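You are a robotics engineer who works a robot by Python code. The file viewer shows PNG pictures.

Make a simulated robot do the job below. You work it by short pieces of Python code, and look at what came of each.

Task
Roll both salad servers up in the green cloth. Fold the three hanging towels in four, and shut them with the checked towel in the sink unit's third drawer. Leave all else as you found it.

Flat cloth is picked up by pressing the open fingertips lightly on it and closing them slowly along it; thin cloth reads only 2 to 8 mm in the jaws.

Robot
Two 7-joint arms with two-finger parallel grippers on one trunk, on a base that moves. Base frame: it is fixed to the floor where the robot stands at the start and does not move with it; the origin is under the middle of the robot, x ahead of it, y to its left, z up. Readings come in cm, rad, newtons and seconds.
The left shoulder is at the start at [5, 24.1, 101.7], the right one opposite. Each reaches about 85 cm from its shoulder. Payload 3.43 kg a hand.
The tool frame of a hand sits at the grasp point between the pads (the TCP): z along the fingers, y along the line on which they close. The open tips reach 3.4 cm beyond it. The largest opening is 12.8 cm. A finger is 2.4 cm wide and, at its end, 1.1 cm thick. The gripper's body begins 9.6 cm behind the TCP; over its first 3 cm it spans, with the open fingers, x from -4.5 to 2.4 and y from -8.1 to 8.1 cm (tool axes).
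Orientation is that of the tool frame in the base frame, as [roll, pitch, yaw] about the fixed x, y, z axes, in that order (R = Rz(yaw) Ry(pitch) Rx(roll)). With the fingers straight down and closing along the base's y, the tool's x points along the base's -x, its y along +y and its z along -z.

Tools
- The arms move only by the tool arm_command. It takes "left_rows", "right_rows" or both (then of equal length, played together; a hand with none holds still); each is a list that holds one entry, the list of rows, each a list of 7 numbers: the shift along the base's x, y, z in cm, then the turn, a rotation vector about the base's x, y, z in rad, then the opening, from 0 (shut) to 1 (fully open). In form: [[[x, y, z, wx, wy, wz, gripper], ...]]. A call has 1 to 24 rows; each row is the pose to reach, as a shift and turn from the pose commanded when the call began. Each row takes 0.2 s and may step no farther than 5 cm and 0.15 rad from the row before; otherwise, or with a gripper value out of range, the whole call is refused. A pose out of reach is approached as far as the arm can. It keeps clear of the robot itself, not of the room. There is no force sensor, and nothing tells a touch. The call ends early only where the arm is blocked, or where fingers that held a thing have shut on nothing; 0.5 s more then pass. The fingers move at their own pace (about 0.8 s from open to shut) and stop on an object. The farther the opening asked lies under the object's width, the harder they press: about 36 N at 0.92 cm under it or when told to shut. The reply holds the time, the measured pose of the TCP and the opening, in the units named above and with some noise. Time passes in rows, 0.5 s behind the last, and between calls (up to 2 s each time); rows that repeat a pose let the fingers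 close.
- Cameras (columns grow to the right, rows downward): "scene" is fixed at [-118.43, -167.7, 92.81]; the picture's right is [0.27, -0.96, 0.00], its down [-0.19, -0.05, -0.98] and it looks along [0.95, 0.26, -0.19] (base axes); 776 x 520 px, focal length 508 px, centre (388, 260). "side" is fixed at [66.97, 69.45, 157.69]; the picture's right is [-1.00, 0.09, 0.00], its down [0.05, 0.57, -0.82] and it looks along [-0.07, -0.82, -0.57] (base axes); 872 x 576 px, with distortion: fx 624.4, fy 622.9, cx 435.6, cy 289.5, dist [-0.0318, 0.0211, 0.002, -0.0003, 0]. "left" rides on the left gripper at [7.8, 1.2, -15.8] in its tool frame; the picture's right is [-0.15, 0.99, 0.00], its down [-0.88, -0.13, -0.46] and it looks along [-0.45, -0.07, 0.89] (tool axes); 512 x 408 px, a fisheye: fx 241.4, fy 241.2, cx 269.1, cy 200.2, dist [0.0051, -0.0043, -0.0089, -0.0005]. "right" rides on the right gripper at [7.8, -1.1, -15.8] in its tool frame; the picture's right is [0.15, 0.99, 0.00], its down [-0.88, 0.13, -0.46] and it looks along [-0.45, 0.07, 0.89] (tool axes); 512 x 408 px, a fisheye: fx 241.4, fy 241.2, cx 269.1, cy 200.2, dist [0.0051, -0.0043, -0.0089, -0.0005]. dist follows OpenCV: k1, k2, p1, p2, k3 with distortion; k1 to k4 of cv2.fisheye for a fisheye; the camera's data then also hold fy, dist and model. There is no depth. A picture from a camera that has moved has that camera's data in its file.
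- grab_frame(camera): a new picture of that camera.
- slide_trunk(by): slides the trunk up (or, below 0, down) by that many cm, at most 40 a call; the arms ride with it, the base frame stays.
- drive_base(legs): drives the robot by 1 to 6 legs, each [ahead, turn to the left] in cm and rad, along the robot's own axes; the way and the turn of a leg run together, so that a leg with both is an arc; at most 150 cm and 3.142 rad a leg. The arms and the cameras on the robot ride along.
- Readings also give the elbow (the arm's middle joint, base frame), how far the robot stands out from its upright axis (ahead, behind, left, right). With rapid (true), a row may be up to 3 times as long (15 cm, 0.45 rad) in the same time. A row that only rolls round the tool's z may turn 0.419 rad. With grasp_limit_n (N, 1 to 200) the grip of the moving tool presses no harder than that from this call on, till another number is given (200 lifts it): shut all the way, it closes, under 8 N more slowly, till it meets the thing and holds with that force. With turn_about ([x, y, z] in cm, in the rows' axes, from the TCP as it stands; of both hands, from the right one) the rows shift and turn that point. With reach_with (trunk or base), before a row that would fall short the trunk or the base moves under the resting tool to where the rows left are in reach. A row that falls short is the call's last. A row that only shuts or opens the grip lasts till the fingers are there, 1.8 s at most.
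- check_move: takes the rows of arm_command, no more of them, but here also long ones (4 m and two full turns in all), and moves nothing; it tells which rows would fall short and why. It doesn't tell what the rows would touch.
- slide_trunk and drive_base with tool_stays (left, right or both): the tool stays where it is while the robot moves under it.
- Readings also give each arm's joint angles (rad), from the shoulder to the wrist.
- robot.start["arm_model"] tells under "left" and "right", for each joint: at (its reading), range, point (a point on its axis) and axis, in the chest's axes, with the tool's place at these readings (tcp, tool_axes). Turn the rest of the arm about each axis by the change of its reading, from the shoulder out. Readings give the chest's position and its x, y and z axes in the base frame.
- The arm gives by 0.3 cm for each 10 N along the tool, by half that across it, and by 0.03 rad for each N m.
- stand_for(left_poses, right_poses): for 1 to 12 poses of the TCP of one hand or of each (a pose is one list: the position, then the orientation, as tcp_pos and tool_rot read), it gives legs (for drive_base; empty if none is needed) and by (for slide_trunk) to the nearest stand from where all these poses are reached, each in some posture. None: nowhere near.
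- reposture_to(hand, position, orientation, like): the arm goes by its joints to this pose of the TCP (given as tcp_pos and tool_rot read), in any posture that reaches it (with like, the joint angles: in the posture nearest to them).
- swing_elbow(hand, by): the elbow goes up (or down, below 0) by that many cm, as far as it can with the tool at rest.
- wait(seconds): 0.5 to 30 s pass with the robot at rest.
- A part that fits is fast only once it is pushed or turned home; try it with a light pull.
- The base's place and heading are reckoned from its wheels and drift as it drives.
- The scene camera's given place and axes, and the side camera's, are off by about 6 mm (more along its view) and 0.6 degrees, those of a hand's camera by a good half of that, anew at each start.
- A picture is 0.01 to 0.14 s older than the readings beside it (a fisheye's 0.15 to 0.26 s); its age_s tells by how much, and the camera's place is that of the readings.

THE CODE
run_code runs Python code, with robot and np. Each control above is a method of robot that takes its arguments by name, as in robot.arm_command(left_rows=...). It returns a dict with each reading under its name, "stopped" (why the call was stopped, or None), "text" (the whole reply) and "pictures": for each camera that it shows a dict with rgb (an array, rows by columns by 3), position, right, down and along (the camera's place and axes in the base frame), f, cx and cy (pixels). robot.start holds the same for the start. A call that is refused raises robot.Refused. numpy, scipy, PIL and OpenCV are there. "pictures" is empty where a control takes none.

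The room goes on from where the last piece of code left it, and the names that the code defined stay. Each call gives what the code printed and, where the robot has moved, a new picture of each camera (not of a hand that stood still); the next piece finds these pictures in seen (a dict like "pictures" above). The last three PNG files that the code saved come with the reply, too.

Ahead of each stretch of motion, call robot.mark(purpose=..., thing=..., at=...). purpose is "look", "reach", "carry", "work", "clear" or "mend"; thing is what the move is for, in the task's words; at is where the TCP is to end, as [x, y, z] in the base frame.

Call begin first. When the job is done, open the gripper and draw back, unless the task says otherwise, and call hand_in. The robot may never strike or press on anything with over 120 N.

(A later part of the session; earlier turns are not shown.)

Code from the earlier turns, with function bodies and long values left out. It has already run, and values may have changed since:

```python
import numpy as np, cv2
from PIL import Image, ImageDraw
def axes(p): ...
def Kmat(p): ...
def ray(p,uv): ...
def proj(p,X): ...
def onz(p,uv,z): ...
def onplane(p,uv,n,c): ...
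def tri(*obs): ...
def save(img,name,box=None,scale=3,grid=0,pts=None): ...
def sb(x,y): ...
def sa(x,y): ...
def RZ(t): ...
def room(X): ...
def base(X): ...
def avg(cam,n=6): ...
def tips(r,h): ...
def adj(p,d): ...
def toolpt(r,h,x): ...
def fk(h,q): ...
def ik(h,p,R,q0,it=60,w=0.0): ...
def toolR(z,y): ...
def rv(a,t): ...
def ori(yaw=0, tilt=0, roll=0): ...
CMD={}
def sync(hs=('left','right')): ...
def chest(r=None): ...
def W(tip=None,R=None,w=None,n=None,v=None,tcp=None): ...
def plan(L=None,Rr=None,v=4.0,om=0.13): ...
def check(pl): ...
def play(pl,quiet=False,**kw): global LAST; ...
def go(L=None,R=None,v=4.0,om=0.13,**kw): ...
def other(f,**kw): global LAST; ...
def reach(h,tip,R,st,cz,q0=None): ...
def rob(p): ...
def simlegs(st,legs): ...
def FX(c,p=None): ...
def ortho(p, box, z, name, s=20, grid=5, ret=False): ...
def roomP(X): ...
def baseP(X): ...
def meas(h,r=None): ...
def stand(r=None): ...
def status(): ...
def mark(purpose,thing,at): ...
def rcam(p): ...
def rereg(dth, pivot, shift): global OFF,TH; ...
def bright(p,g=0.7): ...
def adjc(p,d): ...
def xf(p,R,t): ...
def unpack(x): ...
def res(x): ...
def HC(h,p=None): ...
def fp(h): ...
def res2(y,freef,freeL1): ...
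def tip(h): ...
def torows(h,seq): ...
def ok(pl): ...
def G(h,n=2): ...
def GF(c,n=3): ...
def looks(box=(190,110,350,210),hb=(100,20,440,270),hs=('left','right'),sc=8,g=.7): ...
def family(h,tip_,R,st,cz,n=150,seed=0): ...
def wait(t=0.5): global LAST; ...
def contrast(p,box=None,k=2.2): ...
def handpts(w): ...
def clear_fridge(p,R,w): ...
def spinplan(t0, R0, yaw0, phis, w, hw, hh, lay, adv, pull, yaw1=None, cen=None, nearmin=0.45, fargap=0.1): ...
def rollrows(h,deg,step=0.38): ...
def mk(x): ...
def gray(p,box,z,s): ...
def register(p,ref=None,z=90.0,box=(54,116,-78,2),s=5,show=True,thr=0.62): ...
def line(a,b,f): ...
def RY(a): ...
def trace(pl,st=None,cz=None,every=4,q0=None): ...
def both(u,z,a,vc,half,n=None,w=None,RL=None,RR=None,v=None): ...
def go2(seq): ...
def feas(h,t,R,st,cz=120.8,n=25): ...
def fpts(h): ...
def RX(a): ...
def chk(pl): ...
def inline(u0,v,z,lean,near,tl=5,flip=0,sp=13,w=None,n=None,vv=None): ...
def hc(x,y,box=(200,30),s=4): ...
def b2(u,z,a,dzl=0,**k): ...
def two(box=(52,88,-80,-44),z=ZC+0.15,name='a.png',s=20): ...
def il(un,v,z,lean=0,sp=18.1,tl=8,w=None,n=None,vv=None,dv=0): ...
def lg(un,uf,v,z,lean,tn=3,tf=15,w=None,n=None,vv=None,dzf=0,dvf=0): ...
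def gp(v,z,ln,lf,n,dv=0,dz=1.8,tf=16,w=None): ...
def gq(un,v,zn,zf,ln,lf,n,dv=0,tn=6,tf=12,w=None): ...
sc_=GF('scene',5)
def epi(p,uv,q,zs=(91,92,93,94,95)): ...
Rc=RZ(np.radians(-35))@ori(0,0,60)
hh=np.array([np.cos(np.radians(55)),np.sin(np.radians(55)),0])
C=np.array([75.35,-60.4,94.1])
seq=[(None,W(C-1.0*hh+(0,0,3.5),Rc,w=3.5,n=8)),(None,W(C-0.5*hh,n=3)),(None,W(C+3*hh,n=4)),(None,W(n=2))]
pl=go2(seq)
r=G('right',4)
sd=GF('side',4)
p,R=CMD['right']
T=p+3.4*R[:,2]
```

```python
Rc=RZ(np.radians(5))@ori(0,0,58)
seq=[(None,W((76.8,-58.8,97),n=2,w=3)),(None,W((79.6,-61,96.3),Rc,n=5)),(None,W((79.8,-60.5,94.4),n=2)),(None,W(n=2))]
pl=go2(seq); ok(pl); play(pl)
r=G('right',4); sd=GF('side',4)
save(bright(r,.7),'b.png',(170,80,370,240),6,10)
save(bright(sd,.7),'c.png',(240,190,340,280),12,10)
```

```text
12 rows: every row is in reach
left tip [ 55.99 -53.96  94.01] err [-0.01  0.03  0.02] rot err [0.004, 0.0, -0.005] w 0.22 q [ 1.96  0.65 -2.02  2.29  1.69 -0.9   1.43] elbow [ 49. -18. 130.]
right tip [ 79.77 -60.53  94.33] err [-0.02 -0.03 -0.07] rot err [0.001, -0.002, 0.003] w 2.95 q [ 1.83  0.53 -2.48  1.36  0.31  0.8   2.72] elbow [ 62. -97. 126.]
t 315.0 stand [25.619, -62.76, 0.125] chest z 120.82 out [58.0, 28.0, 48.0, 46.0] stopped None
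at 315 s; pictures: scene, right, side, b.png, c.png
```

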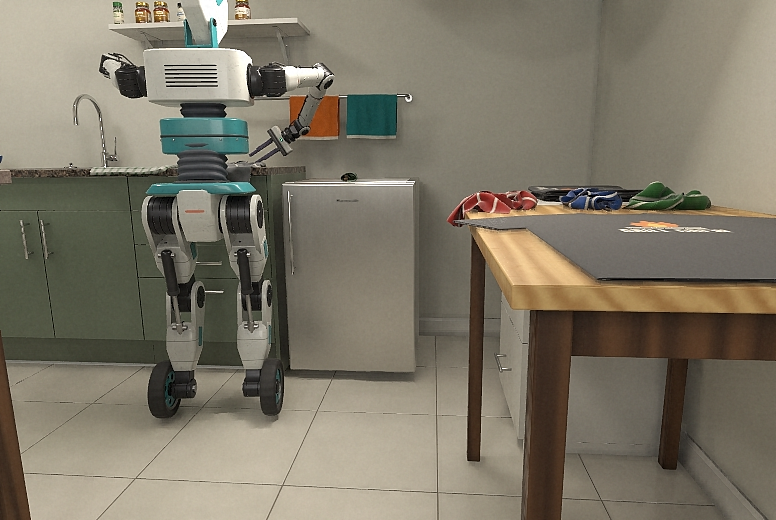

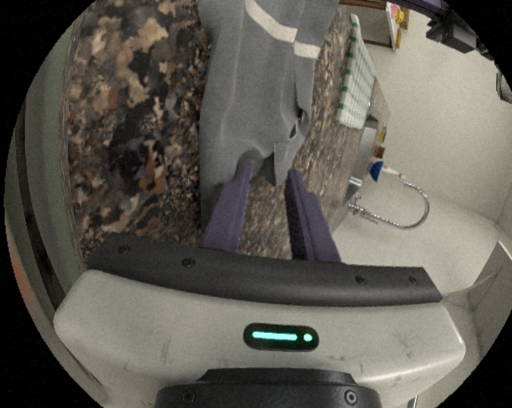

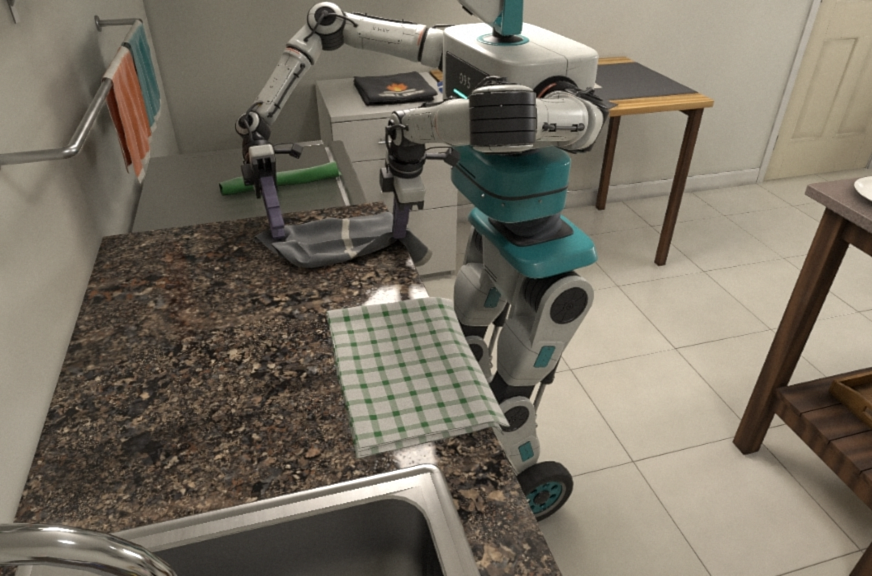

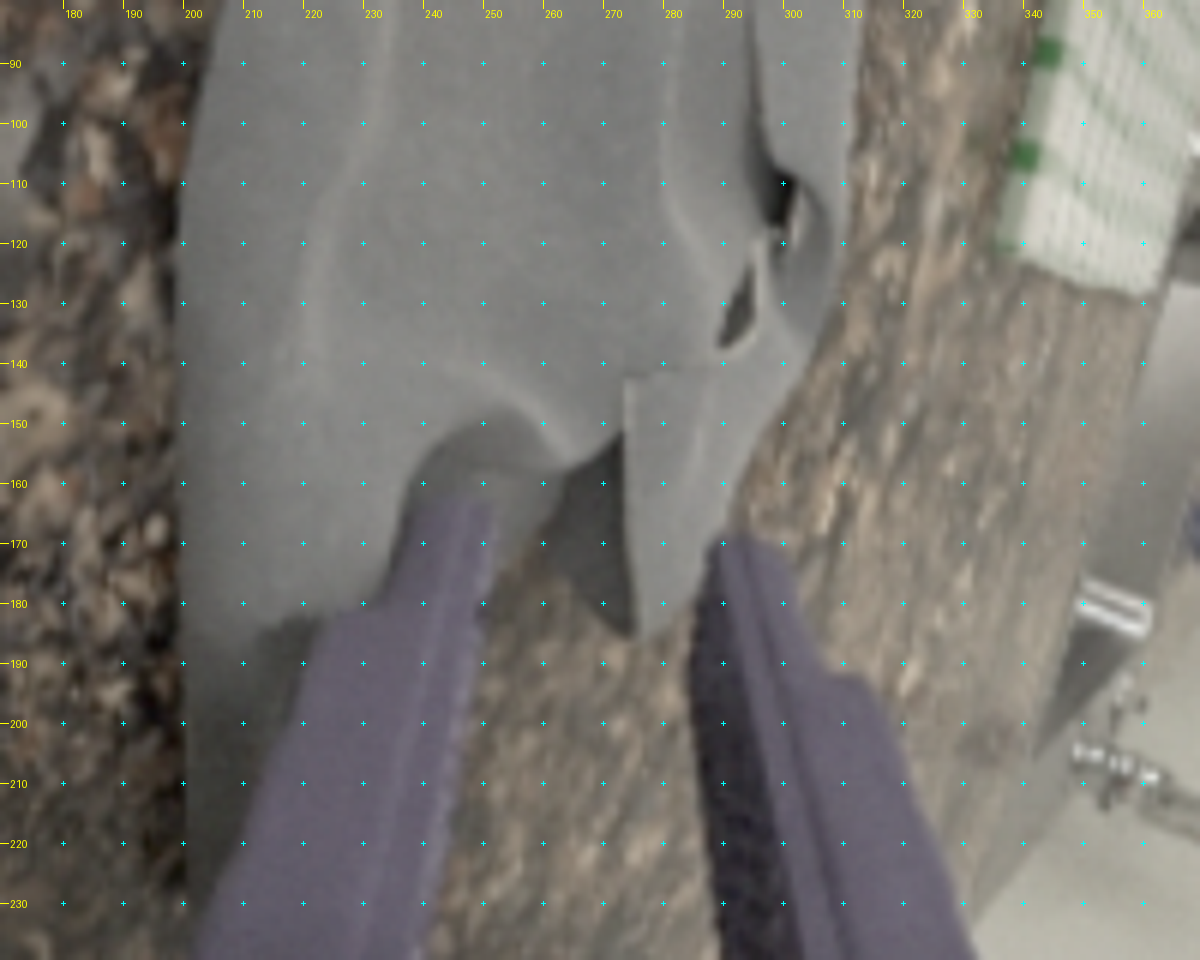

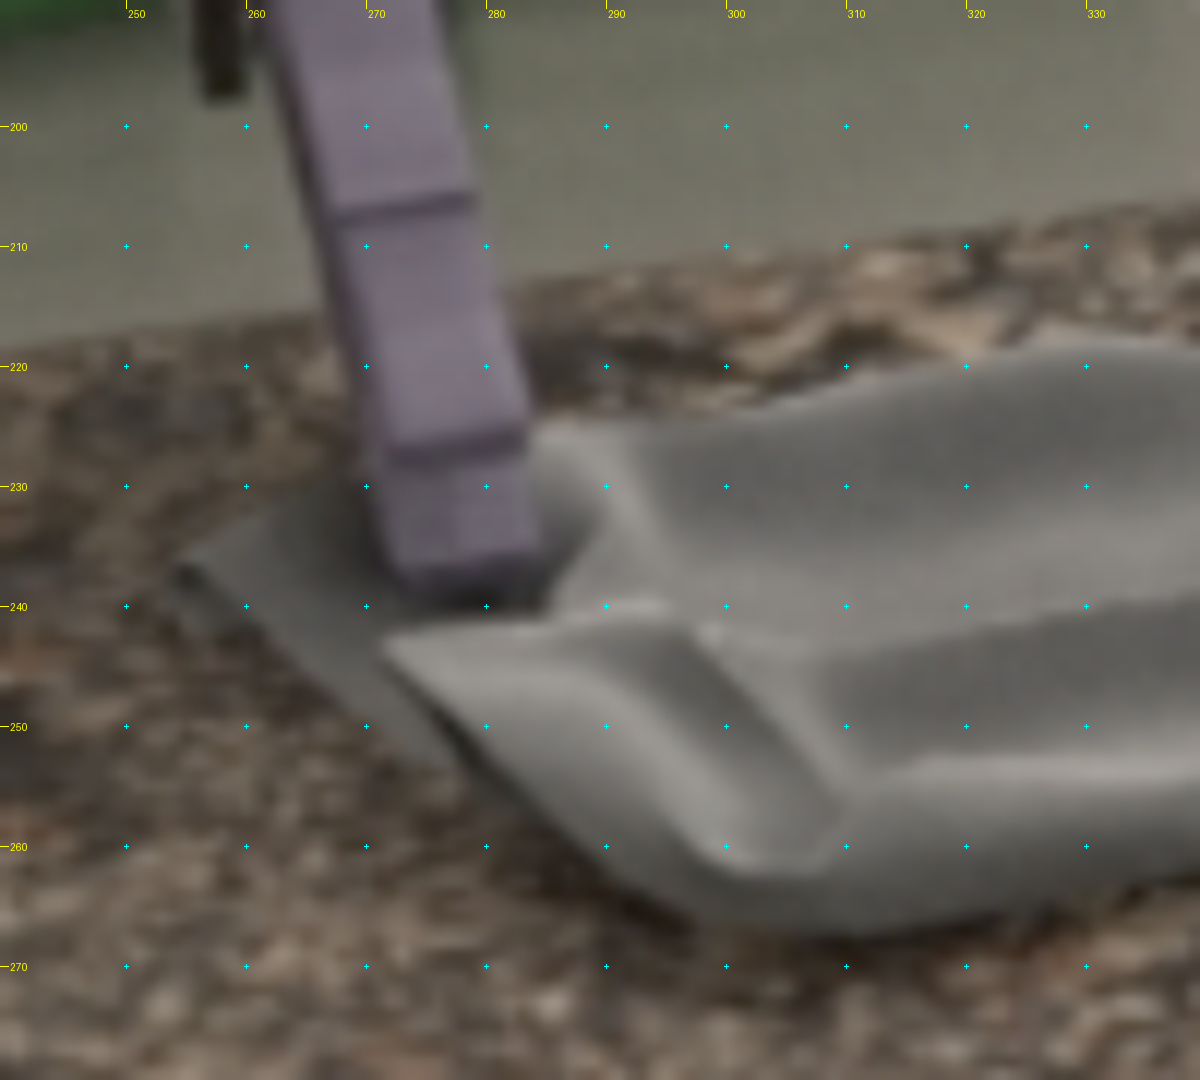

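```python
p,R=CMD['right']; T=p+3.4*R[:,2]
for nm,a,b in [('corner',(273.5,142.5),(294.5,239.8)),('crest',(275.5,186),(271,243)),('bulge',(263,158),(285.5,239))]:
    X,e=tri((r,a),(sd,b)); print(nm,X,e,'tool',np.round(R.T@(X-T),2))
print(T)
```

```text
corner [ 76.73 -58.72  93.22] [0.08, 0.08] tool [2.9  0.08 2.36]
crest [ 81.29 -57.52  93.83] [0.1, 0.1] tool [-1.74  1.02  2.71]
bulge [ 78.34 -59.77  93.07] [0.08, 0.08] tool [ 1.39 -0.68  1.43]
[ 79.8 -60.5  94.4]
at 315 s; pictures: none, as the robot has not moved
```

```python
seq=[(None,W((79.9,-59,94.15),n=1)),(None,W((79.55,-55.6,94.05),n=4)),(None,W(n=1))]
pl=go2(seq); ok(pl); play(pl,quiet=True)
r1=G('right',2)
play(go2([(None,W((79.5,-55.7,93.6),w=0,n=4)),(None,W(n=1))]))
r=G('right',3); sd=GF('side',3)
o=Image.new('RGB',(1600,800))
o.paste(Image.fromarray(bright(r1,.7)['rgb']).crop((190,90,350,250)).resize((800,800),Image.BICUBIC),(0,0))
o.paste(Image.fromarray(bright(r,.7)['rgb']).crop((190,90,350,250)).resize((800,800),Image.BICUBIC),(800,0)); o.save('b.png')
save(bright(sd,.7),'c.png',(240,190,340,280),10,10)
```

```text
6 rows: every row is in reach
left tip [ 55.99 -53.96  94.01] err [-0.01  0.03  0.02] rot err [0.004, 0.0, -0.005] w 0.22 q [ 1.96  0.65 -2.02  2.29  1.69 -0.9   1.43] elbow [ 49. -18. 130.]
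right tip [ 79.5  -55.72  93.6 ] err [ 0.01 -0.02 -0.01] rot err [0.003, -0.002, 0.003] w 0.19 q [ 1.79  0.44 -2.43  1.34  0.33  0.72  2.74] elbow [ 63. -94. 126.]
t 317.9 stand [25.619, -62.76, 0.125] chest z 120.82 out [59.0, 28.0, 48.0, 43.0] stopped None
at 318 s; pictures: scene, right, side, b.png, c.png
```

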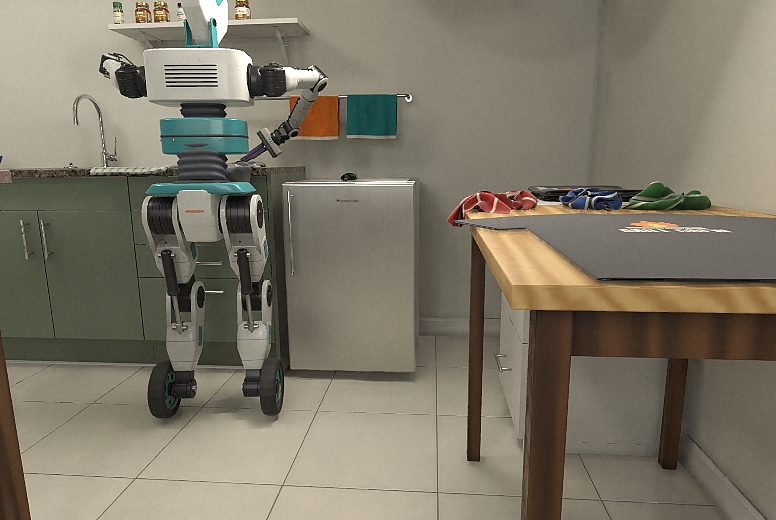

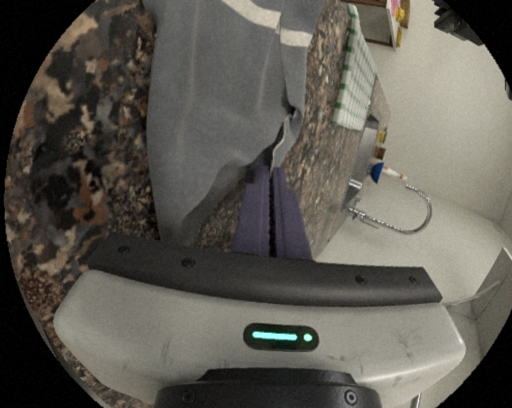

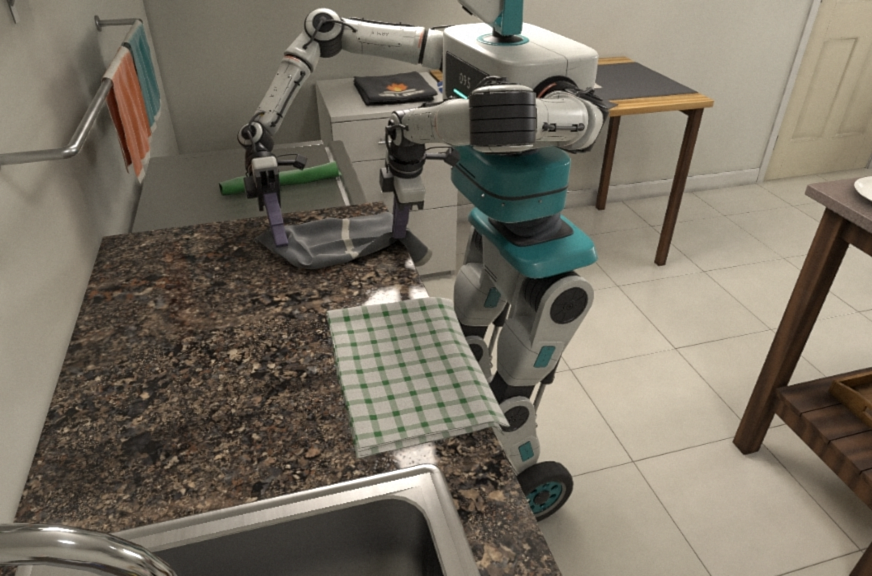

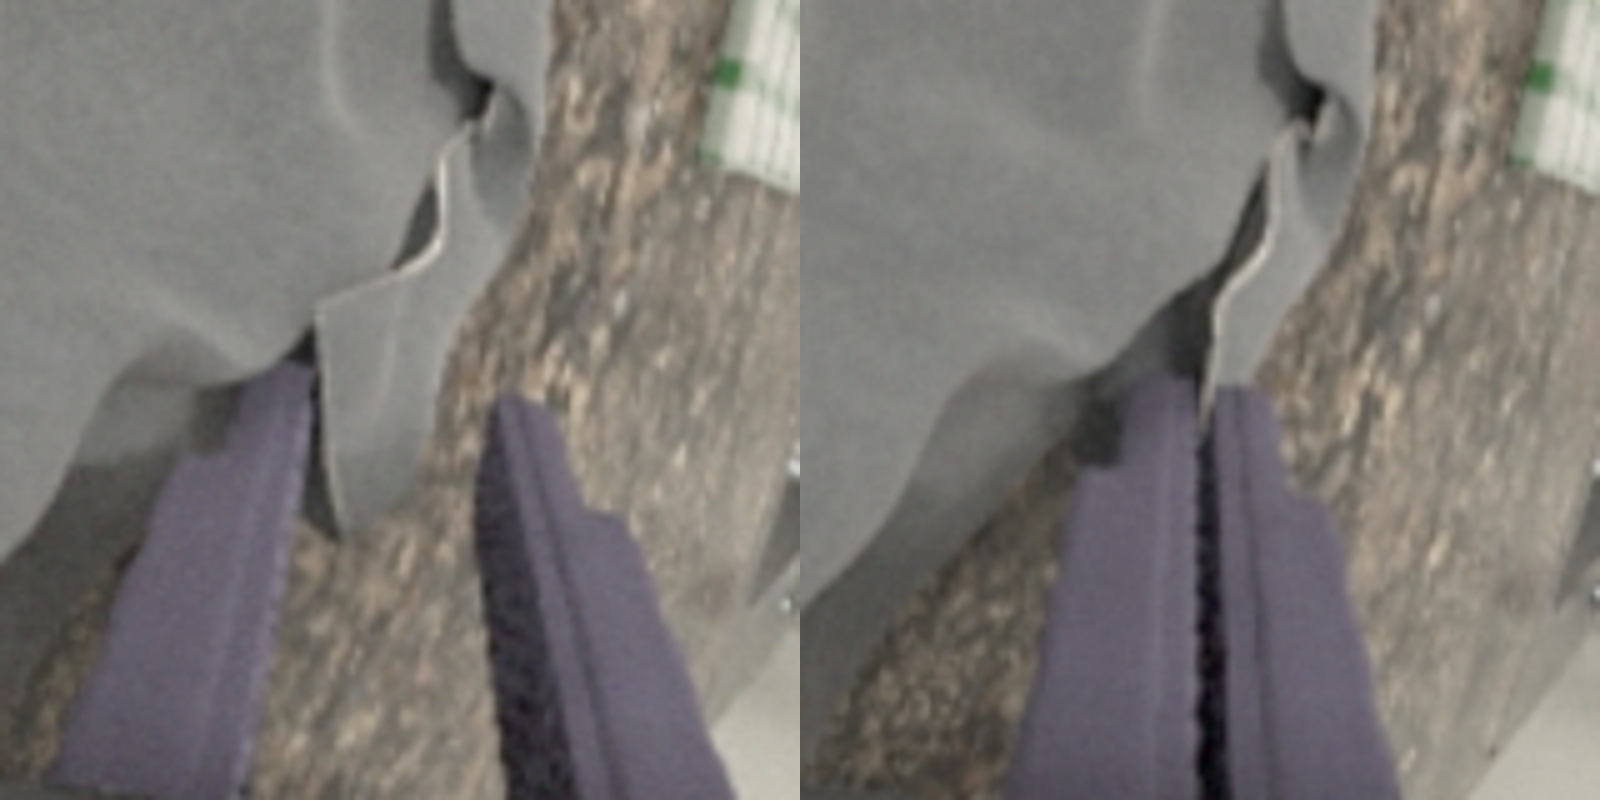

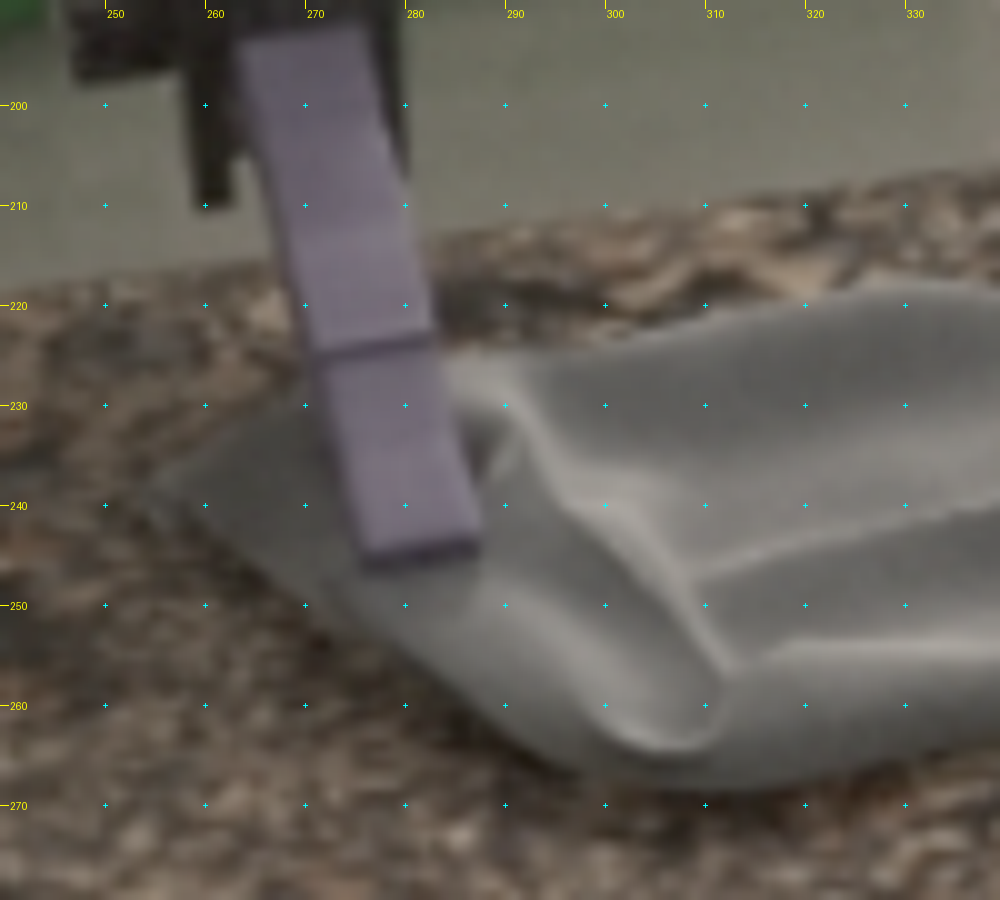

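```python
mark('mend','grey hanging towel',(81,-54,95))
seq=[(W((57,-54,94),n=4),W((81,-54.5,99),ori(-10,0,28),n=4)),(W((58.5,-54,94),n=8),W((86.5,-53,98),RY(-16)@ori(-60,0,0),n=8)),(W((67,-53.5,93.3),RX(-14)@ori(0,4),n=6),W((95.6,-53.5,94.5),RY(-31)@ori(-85,0,0),n=6)),(W(n=1),W(n=1))]
pl=go2(seq); check(pl); trace({'right':pl['right']},every=2)
```

```text
20 rows: right hand would fall short: row 3, 4, 5, 6, 7, 8, 9, 10, 11, 12, 13, 14, 15, 16, 17, 18, 19, 20 (row 3: joint 3, 7 at its end (1 is at the shoulder); short by 1.5 cm and 0.122 rad; another posture of the arm reaches the last pose; with reach_with the robot looks for a place from which the rows are in reach)
right
  1 [ 80.1 -55.2  95.8] [ 2.    0.33 -2.55  1.46  0.3   0.56  2.98] e 0.038 elb [ 62. -92. 132.] m 0.02
  2 [ 80.4 -55.   96.8] [ 2.04  0.33 -2.55  1.54  0.32  0.45  2.98] e 0.148 elb [ 62. -91. 133.] m 0.02
  3 [ 80.7 -54.7  97.9] [ 2.09  0.31 -2.55  1.62  0.38  0.32  2.98] e 0.254 elb [ 61. -91. 134.] m 0.02
  4 [ 81.  -54.5  99. ] [ 2.16  0.26 -2.55  1.73  0.49  0.13  2.98] e 0.352 elb [ 60. -90. 136.] m 0.02
  5 [ 81.7 -54.3  98.9] [ 2.21  0.19 -2.55  1.81  0.69 -0.05  2.98] e 0.365 elb [ 60. -88. 138.] m 0.02
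  6 [ 82.4 -54.1  98.8] [ 2.24  0.13 -2.55  1.83  0.86 -0.15  2.98] e 0.368 elb [ 59. -86. 139.] m 0.02
  7 [ 83.1 -53.9  98.6] [ 2.02  0.18 -2.18  1.36  2.12 -0.83  1.58] e 0.0 elb [ 62. -86. 133.] m 0.39
  9 [ 84.4 -53.6  98.4] [ 2.04  0.04 -2.25  1.25  2.13 -0.89  1.82] e 0.0 elb [ 62. -82. 134.] m 0.32
  11 [ 85.8 -53.2  98.1] [ 2.02 -0.11 -2.3   1.06  2.17 -1.01  2.  ] e 0.0 elb [ 61. -78. 133.] m 0.26
  13 [ 88.  -53.1  97.4] [ 1.98 -0.19 -2.36  0.92  2.17 -1.05  2.15] e 0.0 elb [ 61. -75. 131.] m 0.21
  15 [ 91.  -53.2  96.2] [ 1.94 -0.22 -2.43  0.88  2.14 -0.95  2.31] e 0.0 elb [ 61. -75. 130.] m 0.14
  17 [ 94.1 -53.4  95.1] [ 1.89 -0.25 -2.5   0.81  2.1  -0.88  2.47] e 0.0 elb [ 61. -74. 129.] m 0.07
  19 [ 95.6 -53.5  94.5] [ 1.85 -0.28 -2.54  0.75  2.08 -0.85  2.55] e 0.0 elb [ 61. -73. 127.] m 0.03
at 318 s; pictures: scene, side
```

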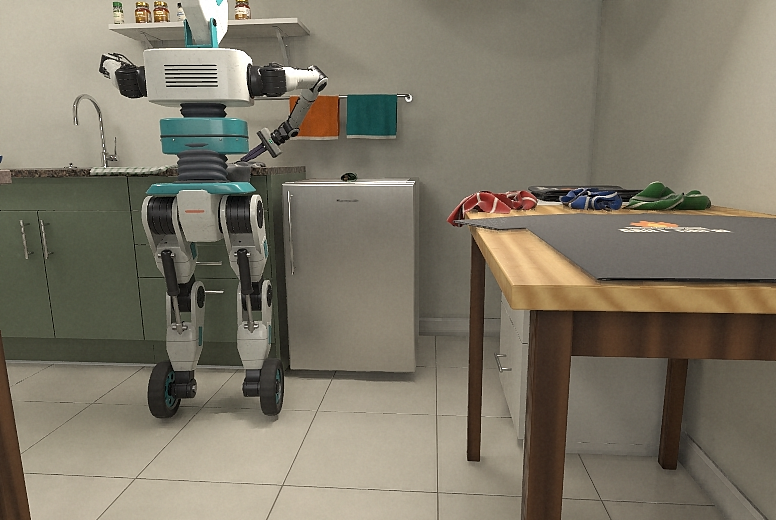

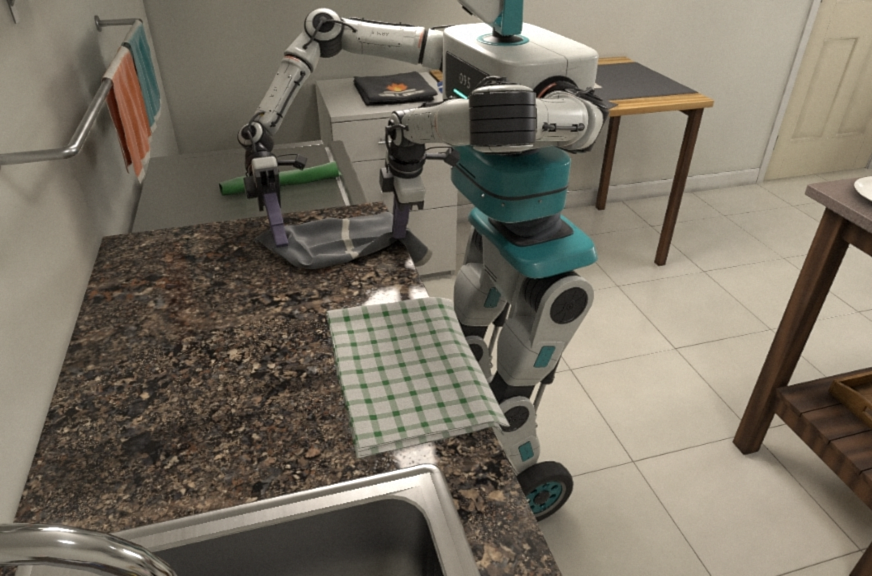

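```python
def RZd(a): return RZ(np.radians(a))
for mid in [(-30,56),(-25,50),(-40,55)]:
    seq=[(W((57,-54,94),n=5),W((82,-55,98),RZd(mid[0])@ori(0,0,mid[1]),n=5)),(W((58.5,-54,94),n=7),W((86.5,-54,98),RY(-16)@ori(-60,0,0),n=7)),(W((67,-54.5,93.3),RX(-14)@ori(0,4),n=6),W((95.6,-55.5,94.5),RY(-31)@ori(-80,0,0),n=6)),(W(n=1),W(n=1))]
    pl=go2(seq); print(mid); check(pl)
trace({'right':pl['right']},every=2)
```

```text
(-30, 56)
20 rows: every row is in reach
(-25, 50)
20 rows: right hand would fall short: row 7, 8, 9, 10, 11, 12, 13, 14, 15 (row 7: joint 3, 7 at its end (1 is at the shoulder); short by 0.8 cm and 0.122 rad; another posture of the arm reaches the last pose; with reach_with the robot looks for a place from which the rows are in reach)
(-40, 55)
21 rows: every row is in reach
right
  1 [ 80.2 -55.5  94.9] [ 1.87  0.51 -2.41  1.58  0.42  0.39  2.78] e 0.0 elb [ 62. -97. 128.] m 0.16
  3 [ 80.9 -55.3  96.1] [ 1.89  0.57 -2.33  1.77  0.5   0.05  2.8 ] e 0.0 elb [ 61. -98. 128.] m 0.2
  5 [ 81.6 -55.1  97.4] [ 1.83  0.61 -2.17  1.9   0.54 -0.32  2.86] e 0.0 elb [ 61. -99. 127.] m 0.14
  7 [ 82.6 -54.9  98. ] [ 1.94  0.47 -2.18  1.89  0.78 -0.51  2.89] e 0.0 elb [ 62. -95. 130.] m 0.11
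  9 [ 83.9 -54.6  98. ] [ 2.12  0.22 -2.32  1.7   1.42 -0.51  2.62] e 0.0 elb [ 61. -88. 136.] m 0.24
  11 [ 85.2 -54.3  98. ] [ 2.07  0.07 -2.26  1.41  1.86 -0.78  2.3 ] e 0.0 elb [ 61. -83. 135.] m 0.3
  13 [ 86.5 -54.   98. ] [ 1.95 -0.12 -2.22  0.98  2.05 -1.14  2.12] e 0.0 elb [ 62. -77. 131.] m 0.29
  15 [ 89.5 -54.5  96.8] [ 1.93 -0.12 -2.27  0.97  1.99 -1.04  2.25] e 0.0 elb [ 62. -77. 130.] m 0.28
  17 [ 92.6 -55.   95.7] [ 1.9  -0.14 -2.33  0.93  1.94 -0.95  2.39] e 0.0 elb [ 62. -77. 129.] m 0.23
  19 [ 95.6 -55.5  94.5] [ 1.85 -0.17 -2.4   0.86  1.88 -0.87  2.53] e 0.0 elb [ 62. -76. 128.] m 0.16
  20 [ 95.6 -55.5  94.5] [ 1.85 -0.17 -2.4   0.86  1.88 -0.87  2.53] e 0.0 elb [ 62. -76. 128.] m 0.16
at 318 s; pictures: scene, side
```

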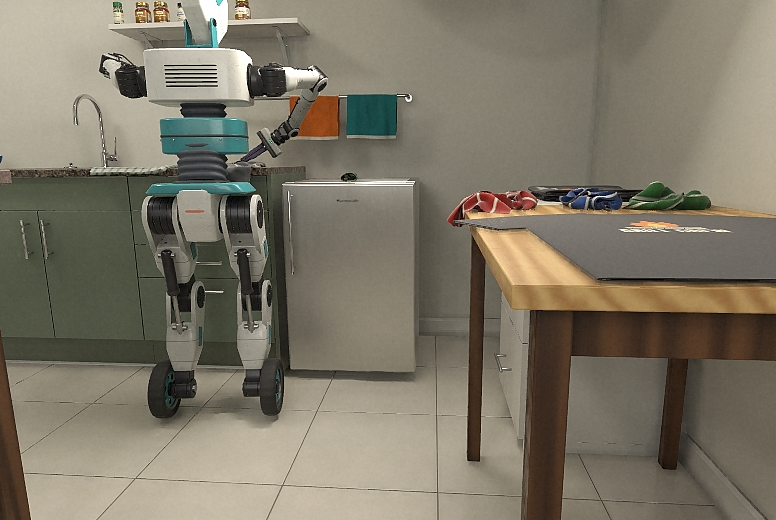

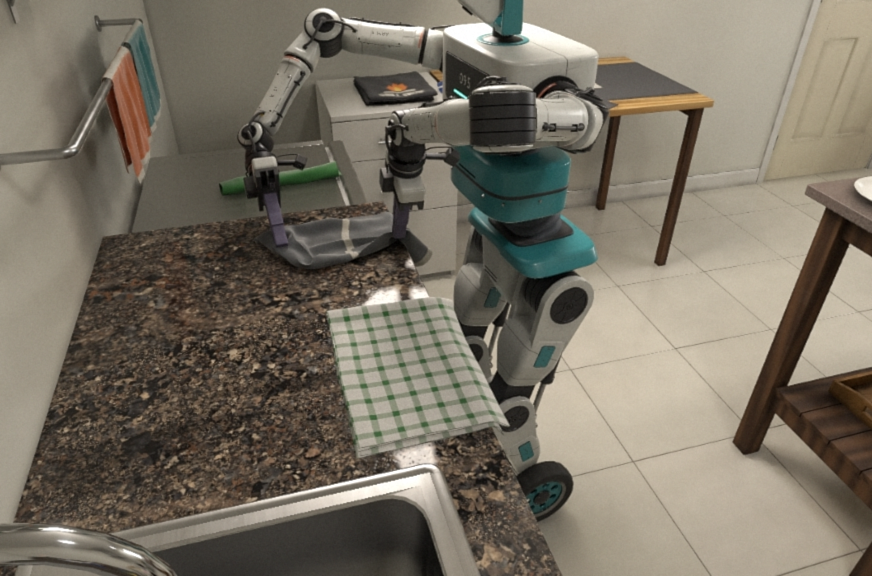

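```python
status()
import inspect
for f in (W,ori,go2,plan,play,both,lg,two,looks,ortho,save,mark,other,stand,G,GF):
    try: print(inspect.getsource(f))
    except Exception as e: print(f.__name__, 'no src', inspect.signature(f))
```

```text
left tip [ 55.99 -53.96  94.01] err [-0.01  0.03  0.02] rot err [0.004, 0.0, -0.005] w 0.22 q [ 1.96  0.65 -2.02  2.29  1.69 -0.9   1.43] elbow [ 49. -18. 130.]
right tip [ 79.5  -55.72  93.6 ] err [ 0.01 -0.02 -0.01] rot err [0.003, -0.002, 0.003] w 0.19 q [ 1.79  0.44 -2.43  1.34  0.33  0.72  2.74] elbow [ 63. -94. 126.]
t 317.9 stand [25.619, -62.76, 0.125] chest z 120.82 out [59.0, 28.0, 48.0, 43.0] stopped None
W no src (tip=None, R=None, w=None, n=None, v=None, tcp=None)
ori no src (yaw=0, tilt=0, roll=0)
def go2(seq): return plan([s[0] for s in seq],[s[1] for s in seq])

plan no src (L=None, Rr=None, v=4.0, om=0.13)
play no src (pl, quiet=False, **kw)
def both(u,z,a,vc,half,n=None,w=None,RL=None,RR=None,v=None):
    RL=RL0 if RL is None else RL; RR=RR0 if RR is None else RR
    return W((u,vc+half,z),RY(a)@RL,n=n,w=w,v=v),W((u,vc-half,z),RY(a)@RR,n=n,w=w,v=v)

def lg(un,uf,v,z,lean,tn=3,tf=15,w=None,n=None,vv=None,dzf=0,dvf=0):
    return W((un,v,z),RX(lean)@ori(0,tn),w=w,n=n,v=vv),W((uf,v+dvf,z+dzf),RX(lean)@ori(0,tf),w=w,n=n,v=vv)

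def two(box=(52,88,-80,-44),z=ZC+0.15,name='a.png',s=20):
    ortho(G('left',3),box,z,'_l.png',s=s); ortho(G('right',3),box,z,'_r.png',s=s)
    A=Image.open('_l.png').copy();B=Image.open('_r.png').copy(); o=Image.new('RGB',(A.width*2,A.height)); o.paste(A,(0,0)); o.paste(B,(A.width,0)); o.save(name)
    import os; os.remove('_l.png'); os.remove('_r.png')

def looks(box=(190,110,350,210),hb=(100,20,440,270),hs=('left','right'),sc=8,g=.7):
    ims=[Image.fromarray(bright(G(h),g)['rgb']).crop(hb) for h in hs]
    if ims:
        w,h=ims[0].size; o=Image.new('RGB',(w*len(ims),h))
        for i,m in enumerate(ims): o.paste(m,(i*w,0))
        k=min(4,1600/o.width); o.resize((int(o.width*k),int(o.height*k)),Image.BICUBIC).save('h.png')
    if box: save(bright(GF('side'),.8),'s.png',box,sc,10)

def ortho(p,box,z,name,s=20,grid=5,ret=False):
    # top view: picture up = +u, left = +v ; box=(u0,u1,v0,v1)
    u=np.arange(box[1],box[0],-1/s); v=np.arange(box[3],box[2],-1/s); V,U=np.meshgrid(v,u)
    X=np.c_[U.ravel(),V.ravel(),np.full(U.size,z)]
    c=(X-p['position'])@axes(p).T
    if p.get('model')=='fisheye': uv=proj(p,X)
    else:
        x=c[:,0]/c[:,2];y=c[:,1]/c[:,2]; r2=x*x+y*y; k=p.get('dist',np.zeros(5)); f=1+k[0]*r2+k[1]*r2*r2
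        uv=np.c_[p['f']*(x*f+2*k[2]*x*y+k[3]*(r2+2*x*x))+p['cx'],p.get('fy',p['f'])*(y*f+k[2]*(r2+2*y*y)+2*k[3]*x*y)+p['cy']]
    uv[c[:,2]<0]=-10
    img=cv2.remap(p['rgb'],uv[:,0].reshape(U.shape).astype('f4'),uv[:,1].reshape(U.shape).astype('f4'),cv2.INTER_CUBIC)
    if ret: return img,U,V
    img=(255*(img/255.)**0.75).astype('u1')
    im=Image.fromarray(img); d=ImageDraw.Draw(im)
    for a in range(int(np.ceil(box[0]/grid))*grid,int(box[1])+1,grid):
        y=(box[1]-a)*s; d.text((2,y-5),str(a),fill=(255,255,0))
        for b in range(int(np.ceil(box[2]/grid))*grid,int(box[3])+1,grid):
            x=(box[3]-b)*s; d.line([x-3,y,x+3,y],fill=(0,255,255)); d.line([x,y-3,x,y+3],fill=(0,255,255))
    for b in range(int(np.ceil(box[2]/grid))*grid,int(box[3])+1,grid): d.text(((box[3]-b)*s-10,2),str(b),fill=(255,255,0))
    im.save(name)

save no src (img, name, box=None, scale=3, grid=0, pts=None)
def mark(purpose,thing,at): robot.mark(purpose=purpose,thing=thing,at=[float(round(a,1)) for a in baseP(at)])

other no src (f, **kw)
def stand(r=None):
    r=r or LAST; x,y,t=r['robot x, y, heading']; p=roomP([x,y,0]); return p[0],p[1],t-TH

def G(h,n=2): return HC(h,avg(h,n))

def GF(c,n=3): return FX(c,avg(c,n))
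at 318 s; pictures: none, as the robot has not moved
```

```python
save(bright(GF('side'),.8),'s0.png',None,1.5,0)
looks(box=(170,90,370,230),sc=7)
print(check(pl) if False else ok(pl))
```

```text
21 rows: every row is in reach
{'left': [(array([ 56.02, -52.95,  97.23]), array([[-1.  ,  0.  ,  0.03],
       [-0.01,  0.95, -0.31],
       [-0.03, -0.31, -0.95]]), 0.0), (array([ 56.17, -52.95,  97.23]), array([[-1.  ,  0.  ,  0.03],
       [-0.01,  0.95, -0.31],
       [-0.03, -0.31, -0.95]]), 0.0), (array([ 56.31, -52.95,  97.23]), array([[-1.  ,  0.  ,  0.03],
       [-0.01,  0.95, -0.31],
       [-0.03, -0.31, -0.95]]), 0.0), (array([ 56.45, -52.95,  97.23]), array([[-1.  ,  0.  ,  0.03],
       [-0.01,  0.95, -0.31],
       [-0.03, -0.31, -0.95]]), 0.0), (array([ 56.6 , -52.95,  97.23]), array([[-1.  ,  0.  ,  0.03],
       [-0.01,  0.95, -0.31],
       [-0.03, -0.31, -0.95]]), 0.0), (array([ 56.74, -52.95,  97.23]), array([[-1.  ,  0.  ,  0.03],
       [-0.01,  0.95, -0.31],
       [-0.03, -0.31, -0.95]]), 0.0), (array([ 56.88, -52.95,  97.23]), array([[-1.  ,  0.  ,  0.03],
       [-0.01,  0.95, -0.31],
       [-0.03, -0.31, -0.95]]), 0.0), (array([ 57.1 , -52.95,  97.23]), array([[-1.  ,  0.  ,  0.03],
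       [-0.01,  0.95, -0.31],
       [-0.03, -0.31, -0.95]]), 0.0), (array([ 57.31, -52.95,  97.23]), array([[-1.  ,  0.  ,  0.03],
       [-0.01,  0.95, -0.31],
       [-0.03, -0.31, -0.95]]), 0.0), (array([ 57.52, -52.95,  97.23]), array([[-1.  ,  0.  ,  0.03],
       [-0.01,  0.95, -0.31],
       [-0.03, -0.31, -0.95]]), 0.0), (array([ 57.74, -52.95,  97.23]), array([[-1.  ,  0.  ,  0.03],
       [-0.01,  0.95, -0.31],
       [-0.03, -0.31, -0.95]]), 0.0), (array([ 57.95, -52.95,  97.23]), array([[-1.  ,  0.  ,  0.03],
       [-0.01,  0.95, -0.31],
       [-0.03, -0.31, -0.95]]), 0.0), (array([ 58.17, -52.95,  97.23]), array([[-1.  ,  0.  ,  0.03],
       [-0.01,  0.95, -0.31],
       [-0.03, -0.31, -0.95]]), 0.0), (array([ 58.38, -52.95,  97.23]), array([[-1.  ,  0.  ,  0.03],
       [-0.01,  0.95, -0.31],
       [-0.03, -0.31, -0.95]]), 0.0), (array([ 59.78, -53.07,  97.13]), array([[-1.  ,  0.  ,  0.04],
       [-0.01,  0.95, -0.3 ],
       [-0.04, -0.3 , -0.95]]), 0.0), (array([ 61.18, -53.19,  97.02]), array([[-1.  ,  0.  ,  0.05],
       [-0.01,  0.96, -0.29],
       [-0.04, -0.29, -0.96]]), 0.0), (array([ 62.57, -53.31,  96.91]), array([[-1.  ,  0.  ,  0.05],
       [-0.01,  0.96, -0.28],
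       [-0.05, -0.28, -0.96]]), 0.0), (array([ 63.97, -53.44,  96.81]), array([[-1.  ,  0.  ,  0.06],
       [-0.02,  0.96, -0.26],
       [-0.06, -0.26, -0.96]]), 0.0), (array([ 65.37, -53.56,  96.7 ]), array([[-1.  ,  0.  ,  0.06],
       [-0.02,  0.97, -0.25],
       [-0.06, -0.25, -0.97]]), 0.0), (array([ 66.76, -53.68,  96.59]), array([[-1.  ,  0.  ,  0.07],
       [-0.02,  0.97, -0.24],
       [-0.07, -0.24, -0.97]]), 0.0), (array([ 66.76, -53.68,  96.59]), array([[-1.  ,  0.  ,  0.07],
       [-0.02,  0.97, -0.24],
       [-0.07, -0.24, -0.97]]), 0.0)], 'right': [(array([ 79.79, -58.47,  96.05]), array([[-1.  ,  0.02,  0.02],
       [ 0.02,  0.54,  0.84],
       [ 0.  ,  0.84, -0.54]]), 0.0), (array([ 79.83, -58.33,  96.7 ]), array([[-0.99,  0.08,  0.11],
       [ 0.14,  0.54,  0.83],
       [ 0.  ,  0.84, -0.54]]), 0.0), (array([ 79.88, -58.16,  97.35]), array([[-0.97,  0.14,  0.2 ],
       [ 0.25,  0.53,  0.81],
       [ 0.01,  0.84, -0.55]]), 0.0), (array([ 79.94, -57.95,  98.  ]), array([[-0.94,  0.2 ,  0.29],
       [ 0.35,  0.52,  0.78],
       [ 0.01,  0.83, -0.56]]), 0.0), (array([ 80.01, -57.71,  98.65]), array([[-0.89,  0.26,  0.38],
       [ 0.46,  0.5 ,  0.74],
       [ 0.  ,  0.83, -0.56]]), 0.0), (array([ 80.1 , -57.43,  99.3 ]), array([[-0.83,  0.32,  0.45],
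       [ 0.55,  0.47,  0.69],
       [ 0.  ,  0.82, -0.57]]), 0.0), (array([ 80.21, -57.13,  99.95]), array([[-0.77,  0.37,  0.53],
       [ 0.64,  0.44,  0.63],
       [ 0.  ,  0.82, -0.57]]), 0.0), (array([ 80.88, -56.72, 100.23]), array([[-0.73,  0.45,  0.52],
       [ 0.69,  0.48,  0.55],
       [-0.  ,  0.75, -0.66]]), 0.0), (array([ 81.58, -56.29, 100.49]), array([[-0.69,  0.52,  0.5 ],
       [ 0.73,  0.51,  0.46],
       [-0.01,  0.68, -0.73]]), 0.0), (array([ 82.32, -55.84, 100.71]), array([[-0.65,  0.6 ,  0.47],
       [ 0.76,  0.53,  0.37],
       [-0.03,  0.6 , -0.8 ]]), 0.0), (array([ 83.09, -55.39, 100.9 ]), array([[-0.61,  0.67,  0.44],
       [ 0.79,  0.54,  0.28],
       [-0.05,  0.52, -0.85]]), 0.0), (array([ 83.89, -54.93, 101.06]), array([[-0.56,  0.73,  0.39],
       [ 0.82,  0.54,  0.19],
       [-0.07,  0.43, -0.9 ]]), 0.0), (array([ 84.71, -54.46, 101.19]), array([[-0.52,  0.78,  0.34],
       [ 0.85,  0.52,  0.09],
       [-0.1 ,  0.33, -0.94]]), 0.0), (array([ 85.56, -54.  , 101.27]), array([[-0.48,  0.83,  0.28],
       [ 0.87,  0.5 , -0.  ],
       [-0.14,  0.24, -0.96]]), 0.0), (array([ 86.94, -54.27, 100.64]), array([[-0.43,  0.85,  0.32],
       [ 0.89,  0.45,  0.01],
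       [-0.14,  0.29, -0.95]]), 0.0), (array([ 88.32, -54.53, 100.01]), array([[-0.37,  0.86,  0.36],
       [ 0.92,  0.4 ,  0.01],
       [-0.13,  0.33, -0.93]]), 0.0), (array([ 89.69, -54.79,  99.37]), array([[-0.32,  0.86,  0.4 ],
       [ 0.94,  0.34,  0.01],
       [-0.13,  0.38, -0.92]]), 0.0), (array([ 91.08, -55.03,  98.72]), array([[-0.26,  0.86,  0.44],
       [ 0.96,  0.29,  0.01],
       [-0.12,  0.42, -0.9 ]]), 0.0), (array([ 92.46, -55.27,  98.07]), array([[-0.21,  0.85,  0.48],
       [ 0.97,  0.23,  0.01],
       [-0.1 ,  0.47, -0.88]]), 0.0), (array([ 93.85, -55.5 ,  97.41]), array([[-0.15,  0.84,  0.52],
       [ 0.98,  0.17,  0.  ],
       [-0.09,  0.51, -0.86]]), 0.0), (array([ 93.85, -55.5 ,  97.41]), array([[-0.15,  0.84,  0.52],
       [ 0.98,  0.17,  0.  ],
       [-0.09,  0.51, -0.86]]), 0.0)]}
at 318 s; pictures: scene, side, s0.png, h.png, s.png
```

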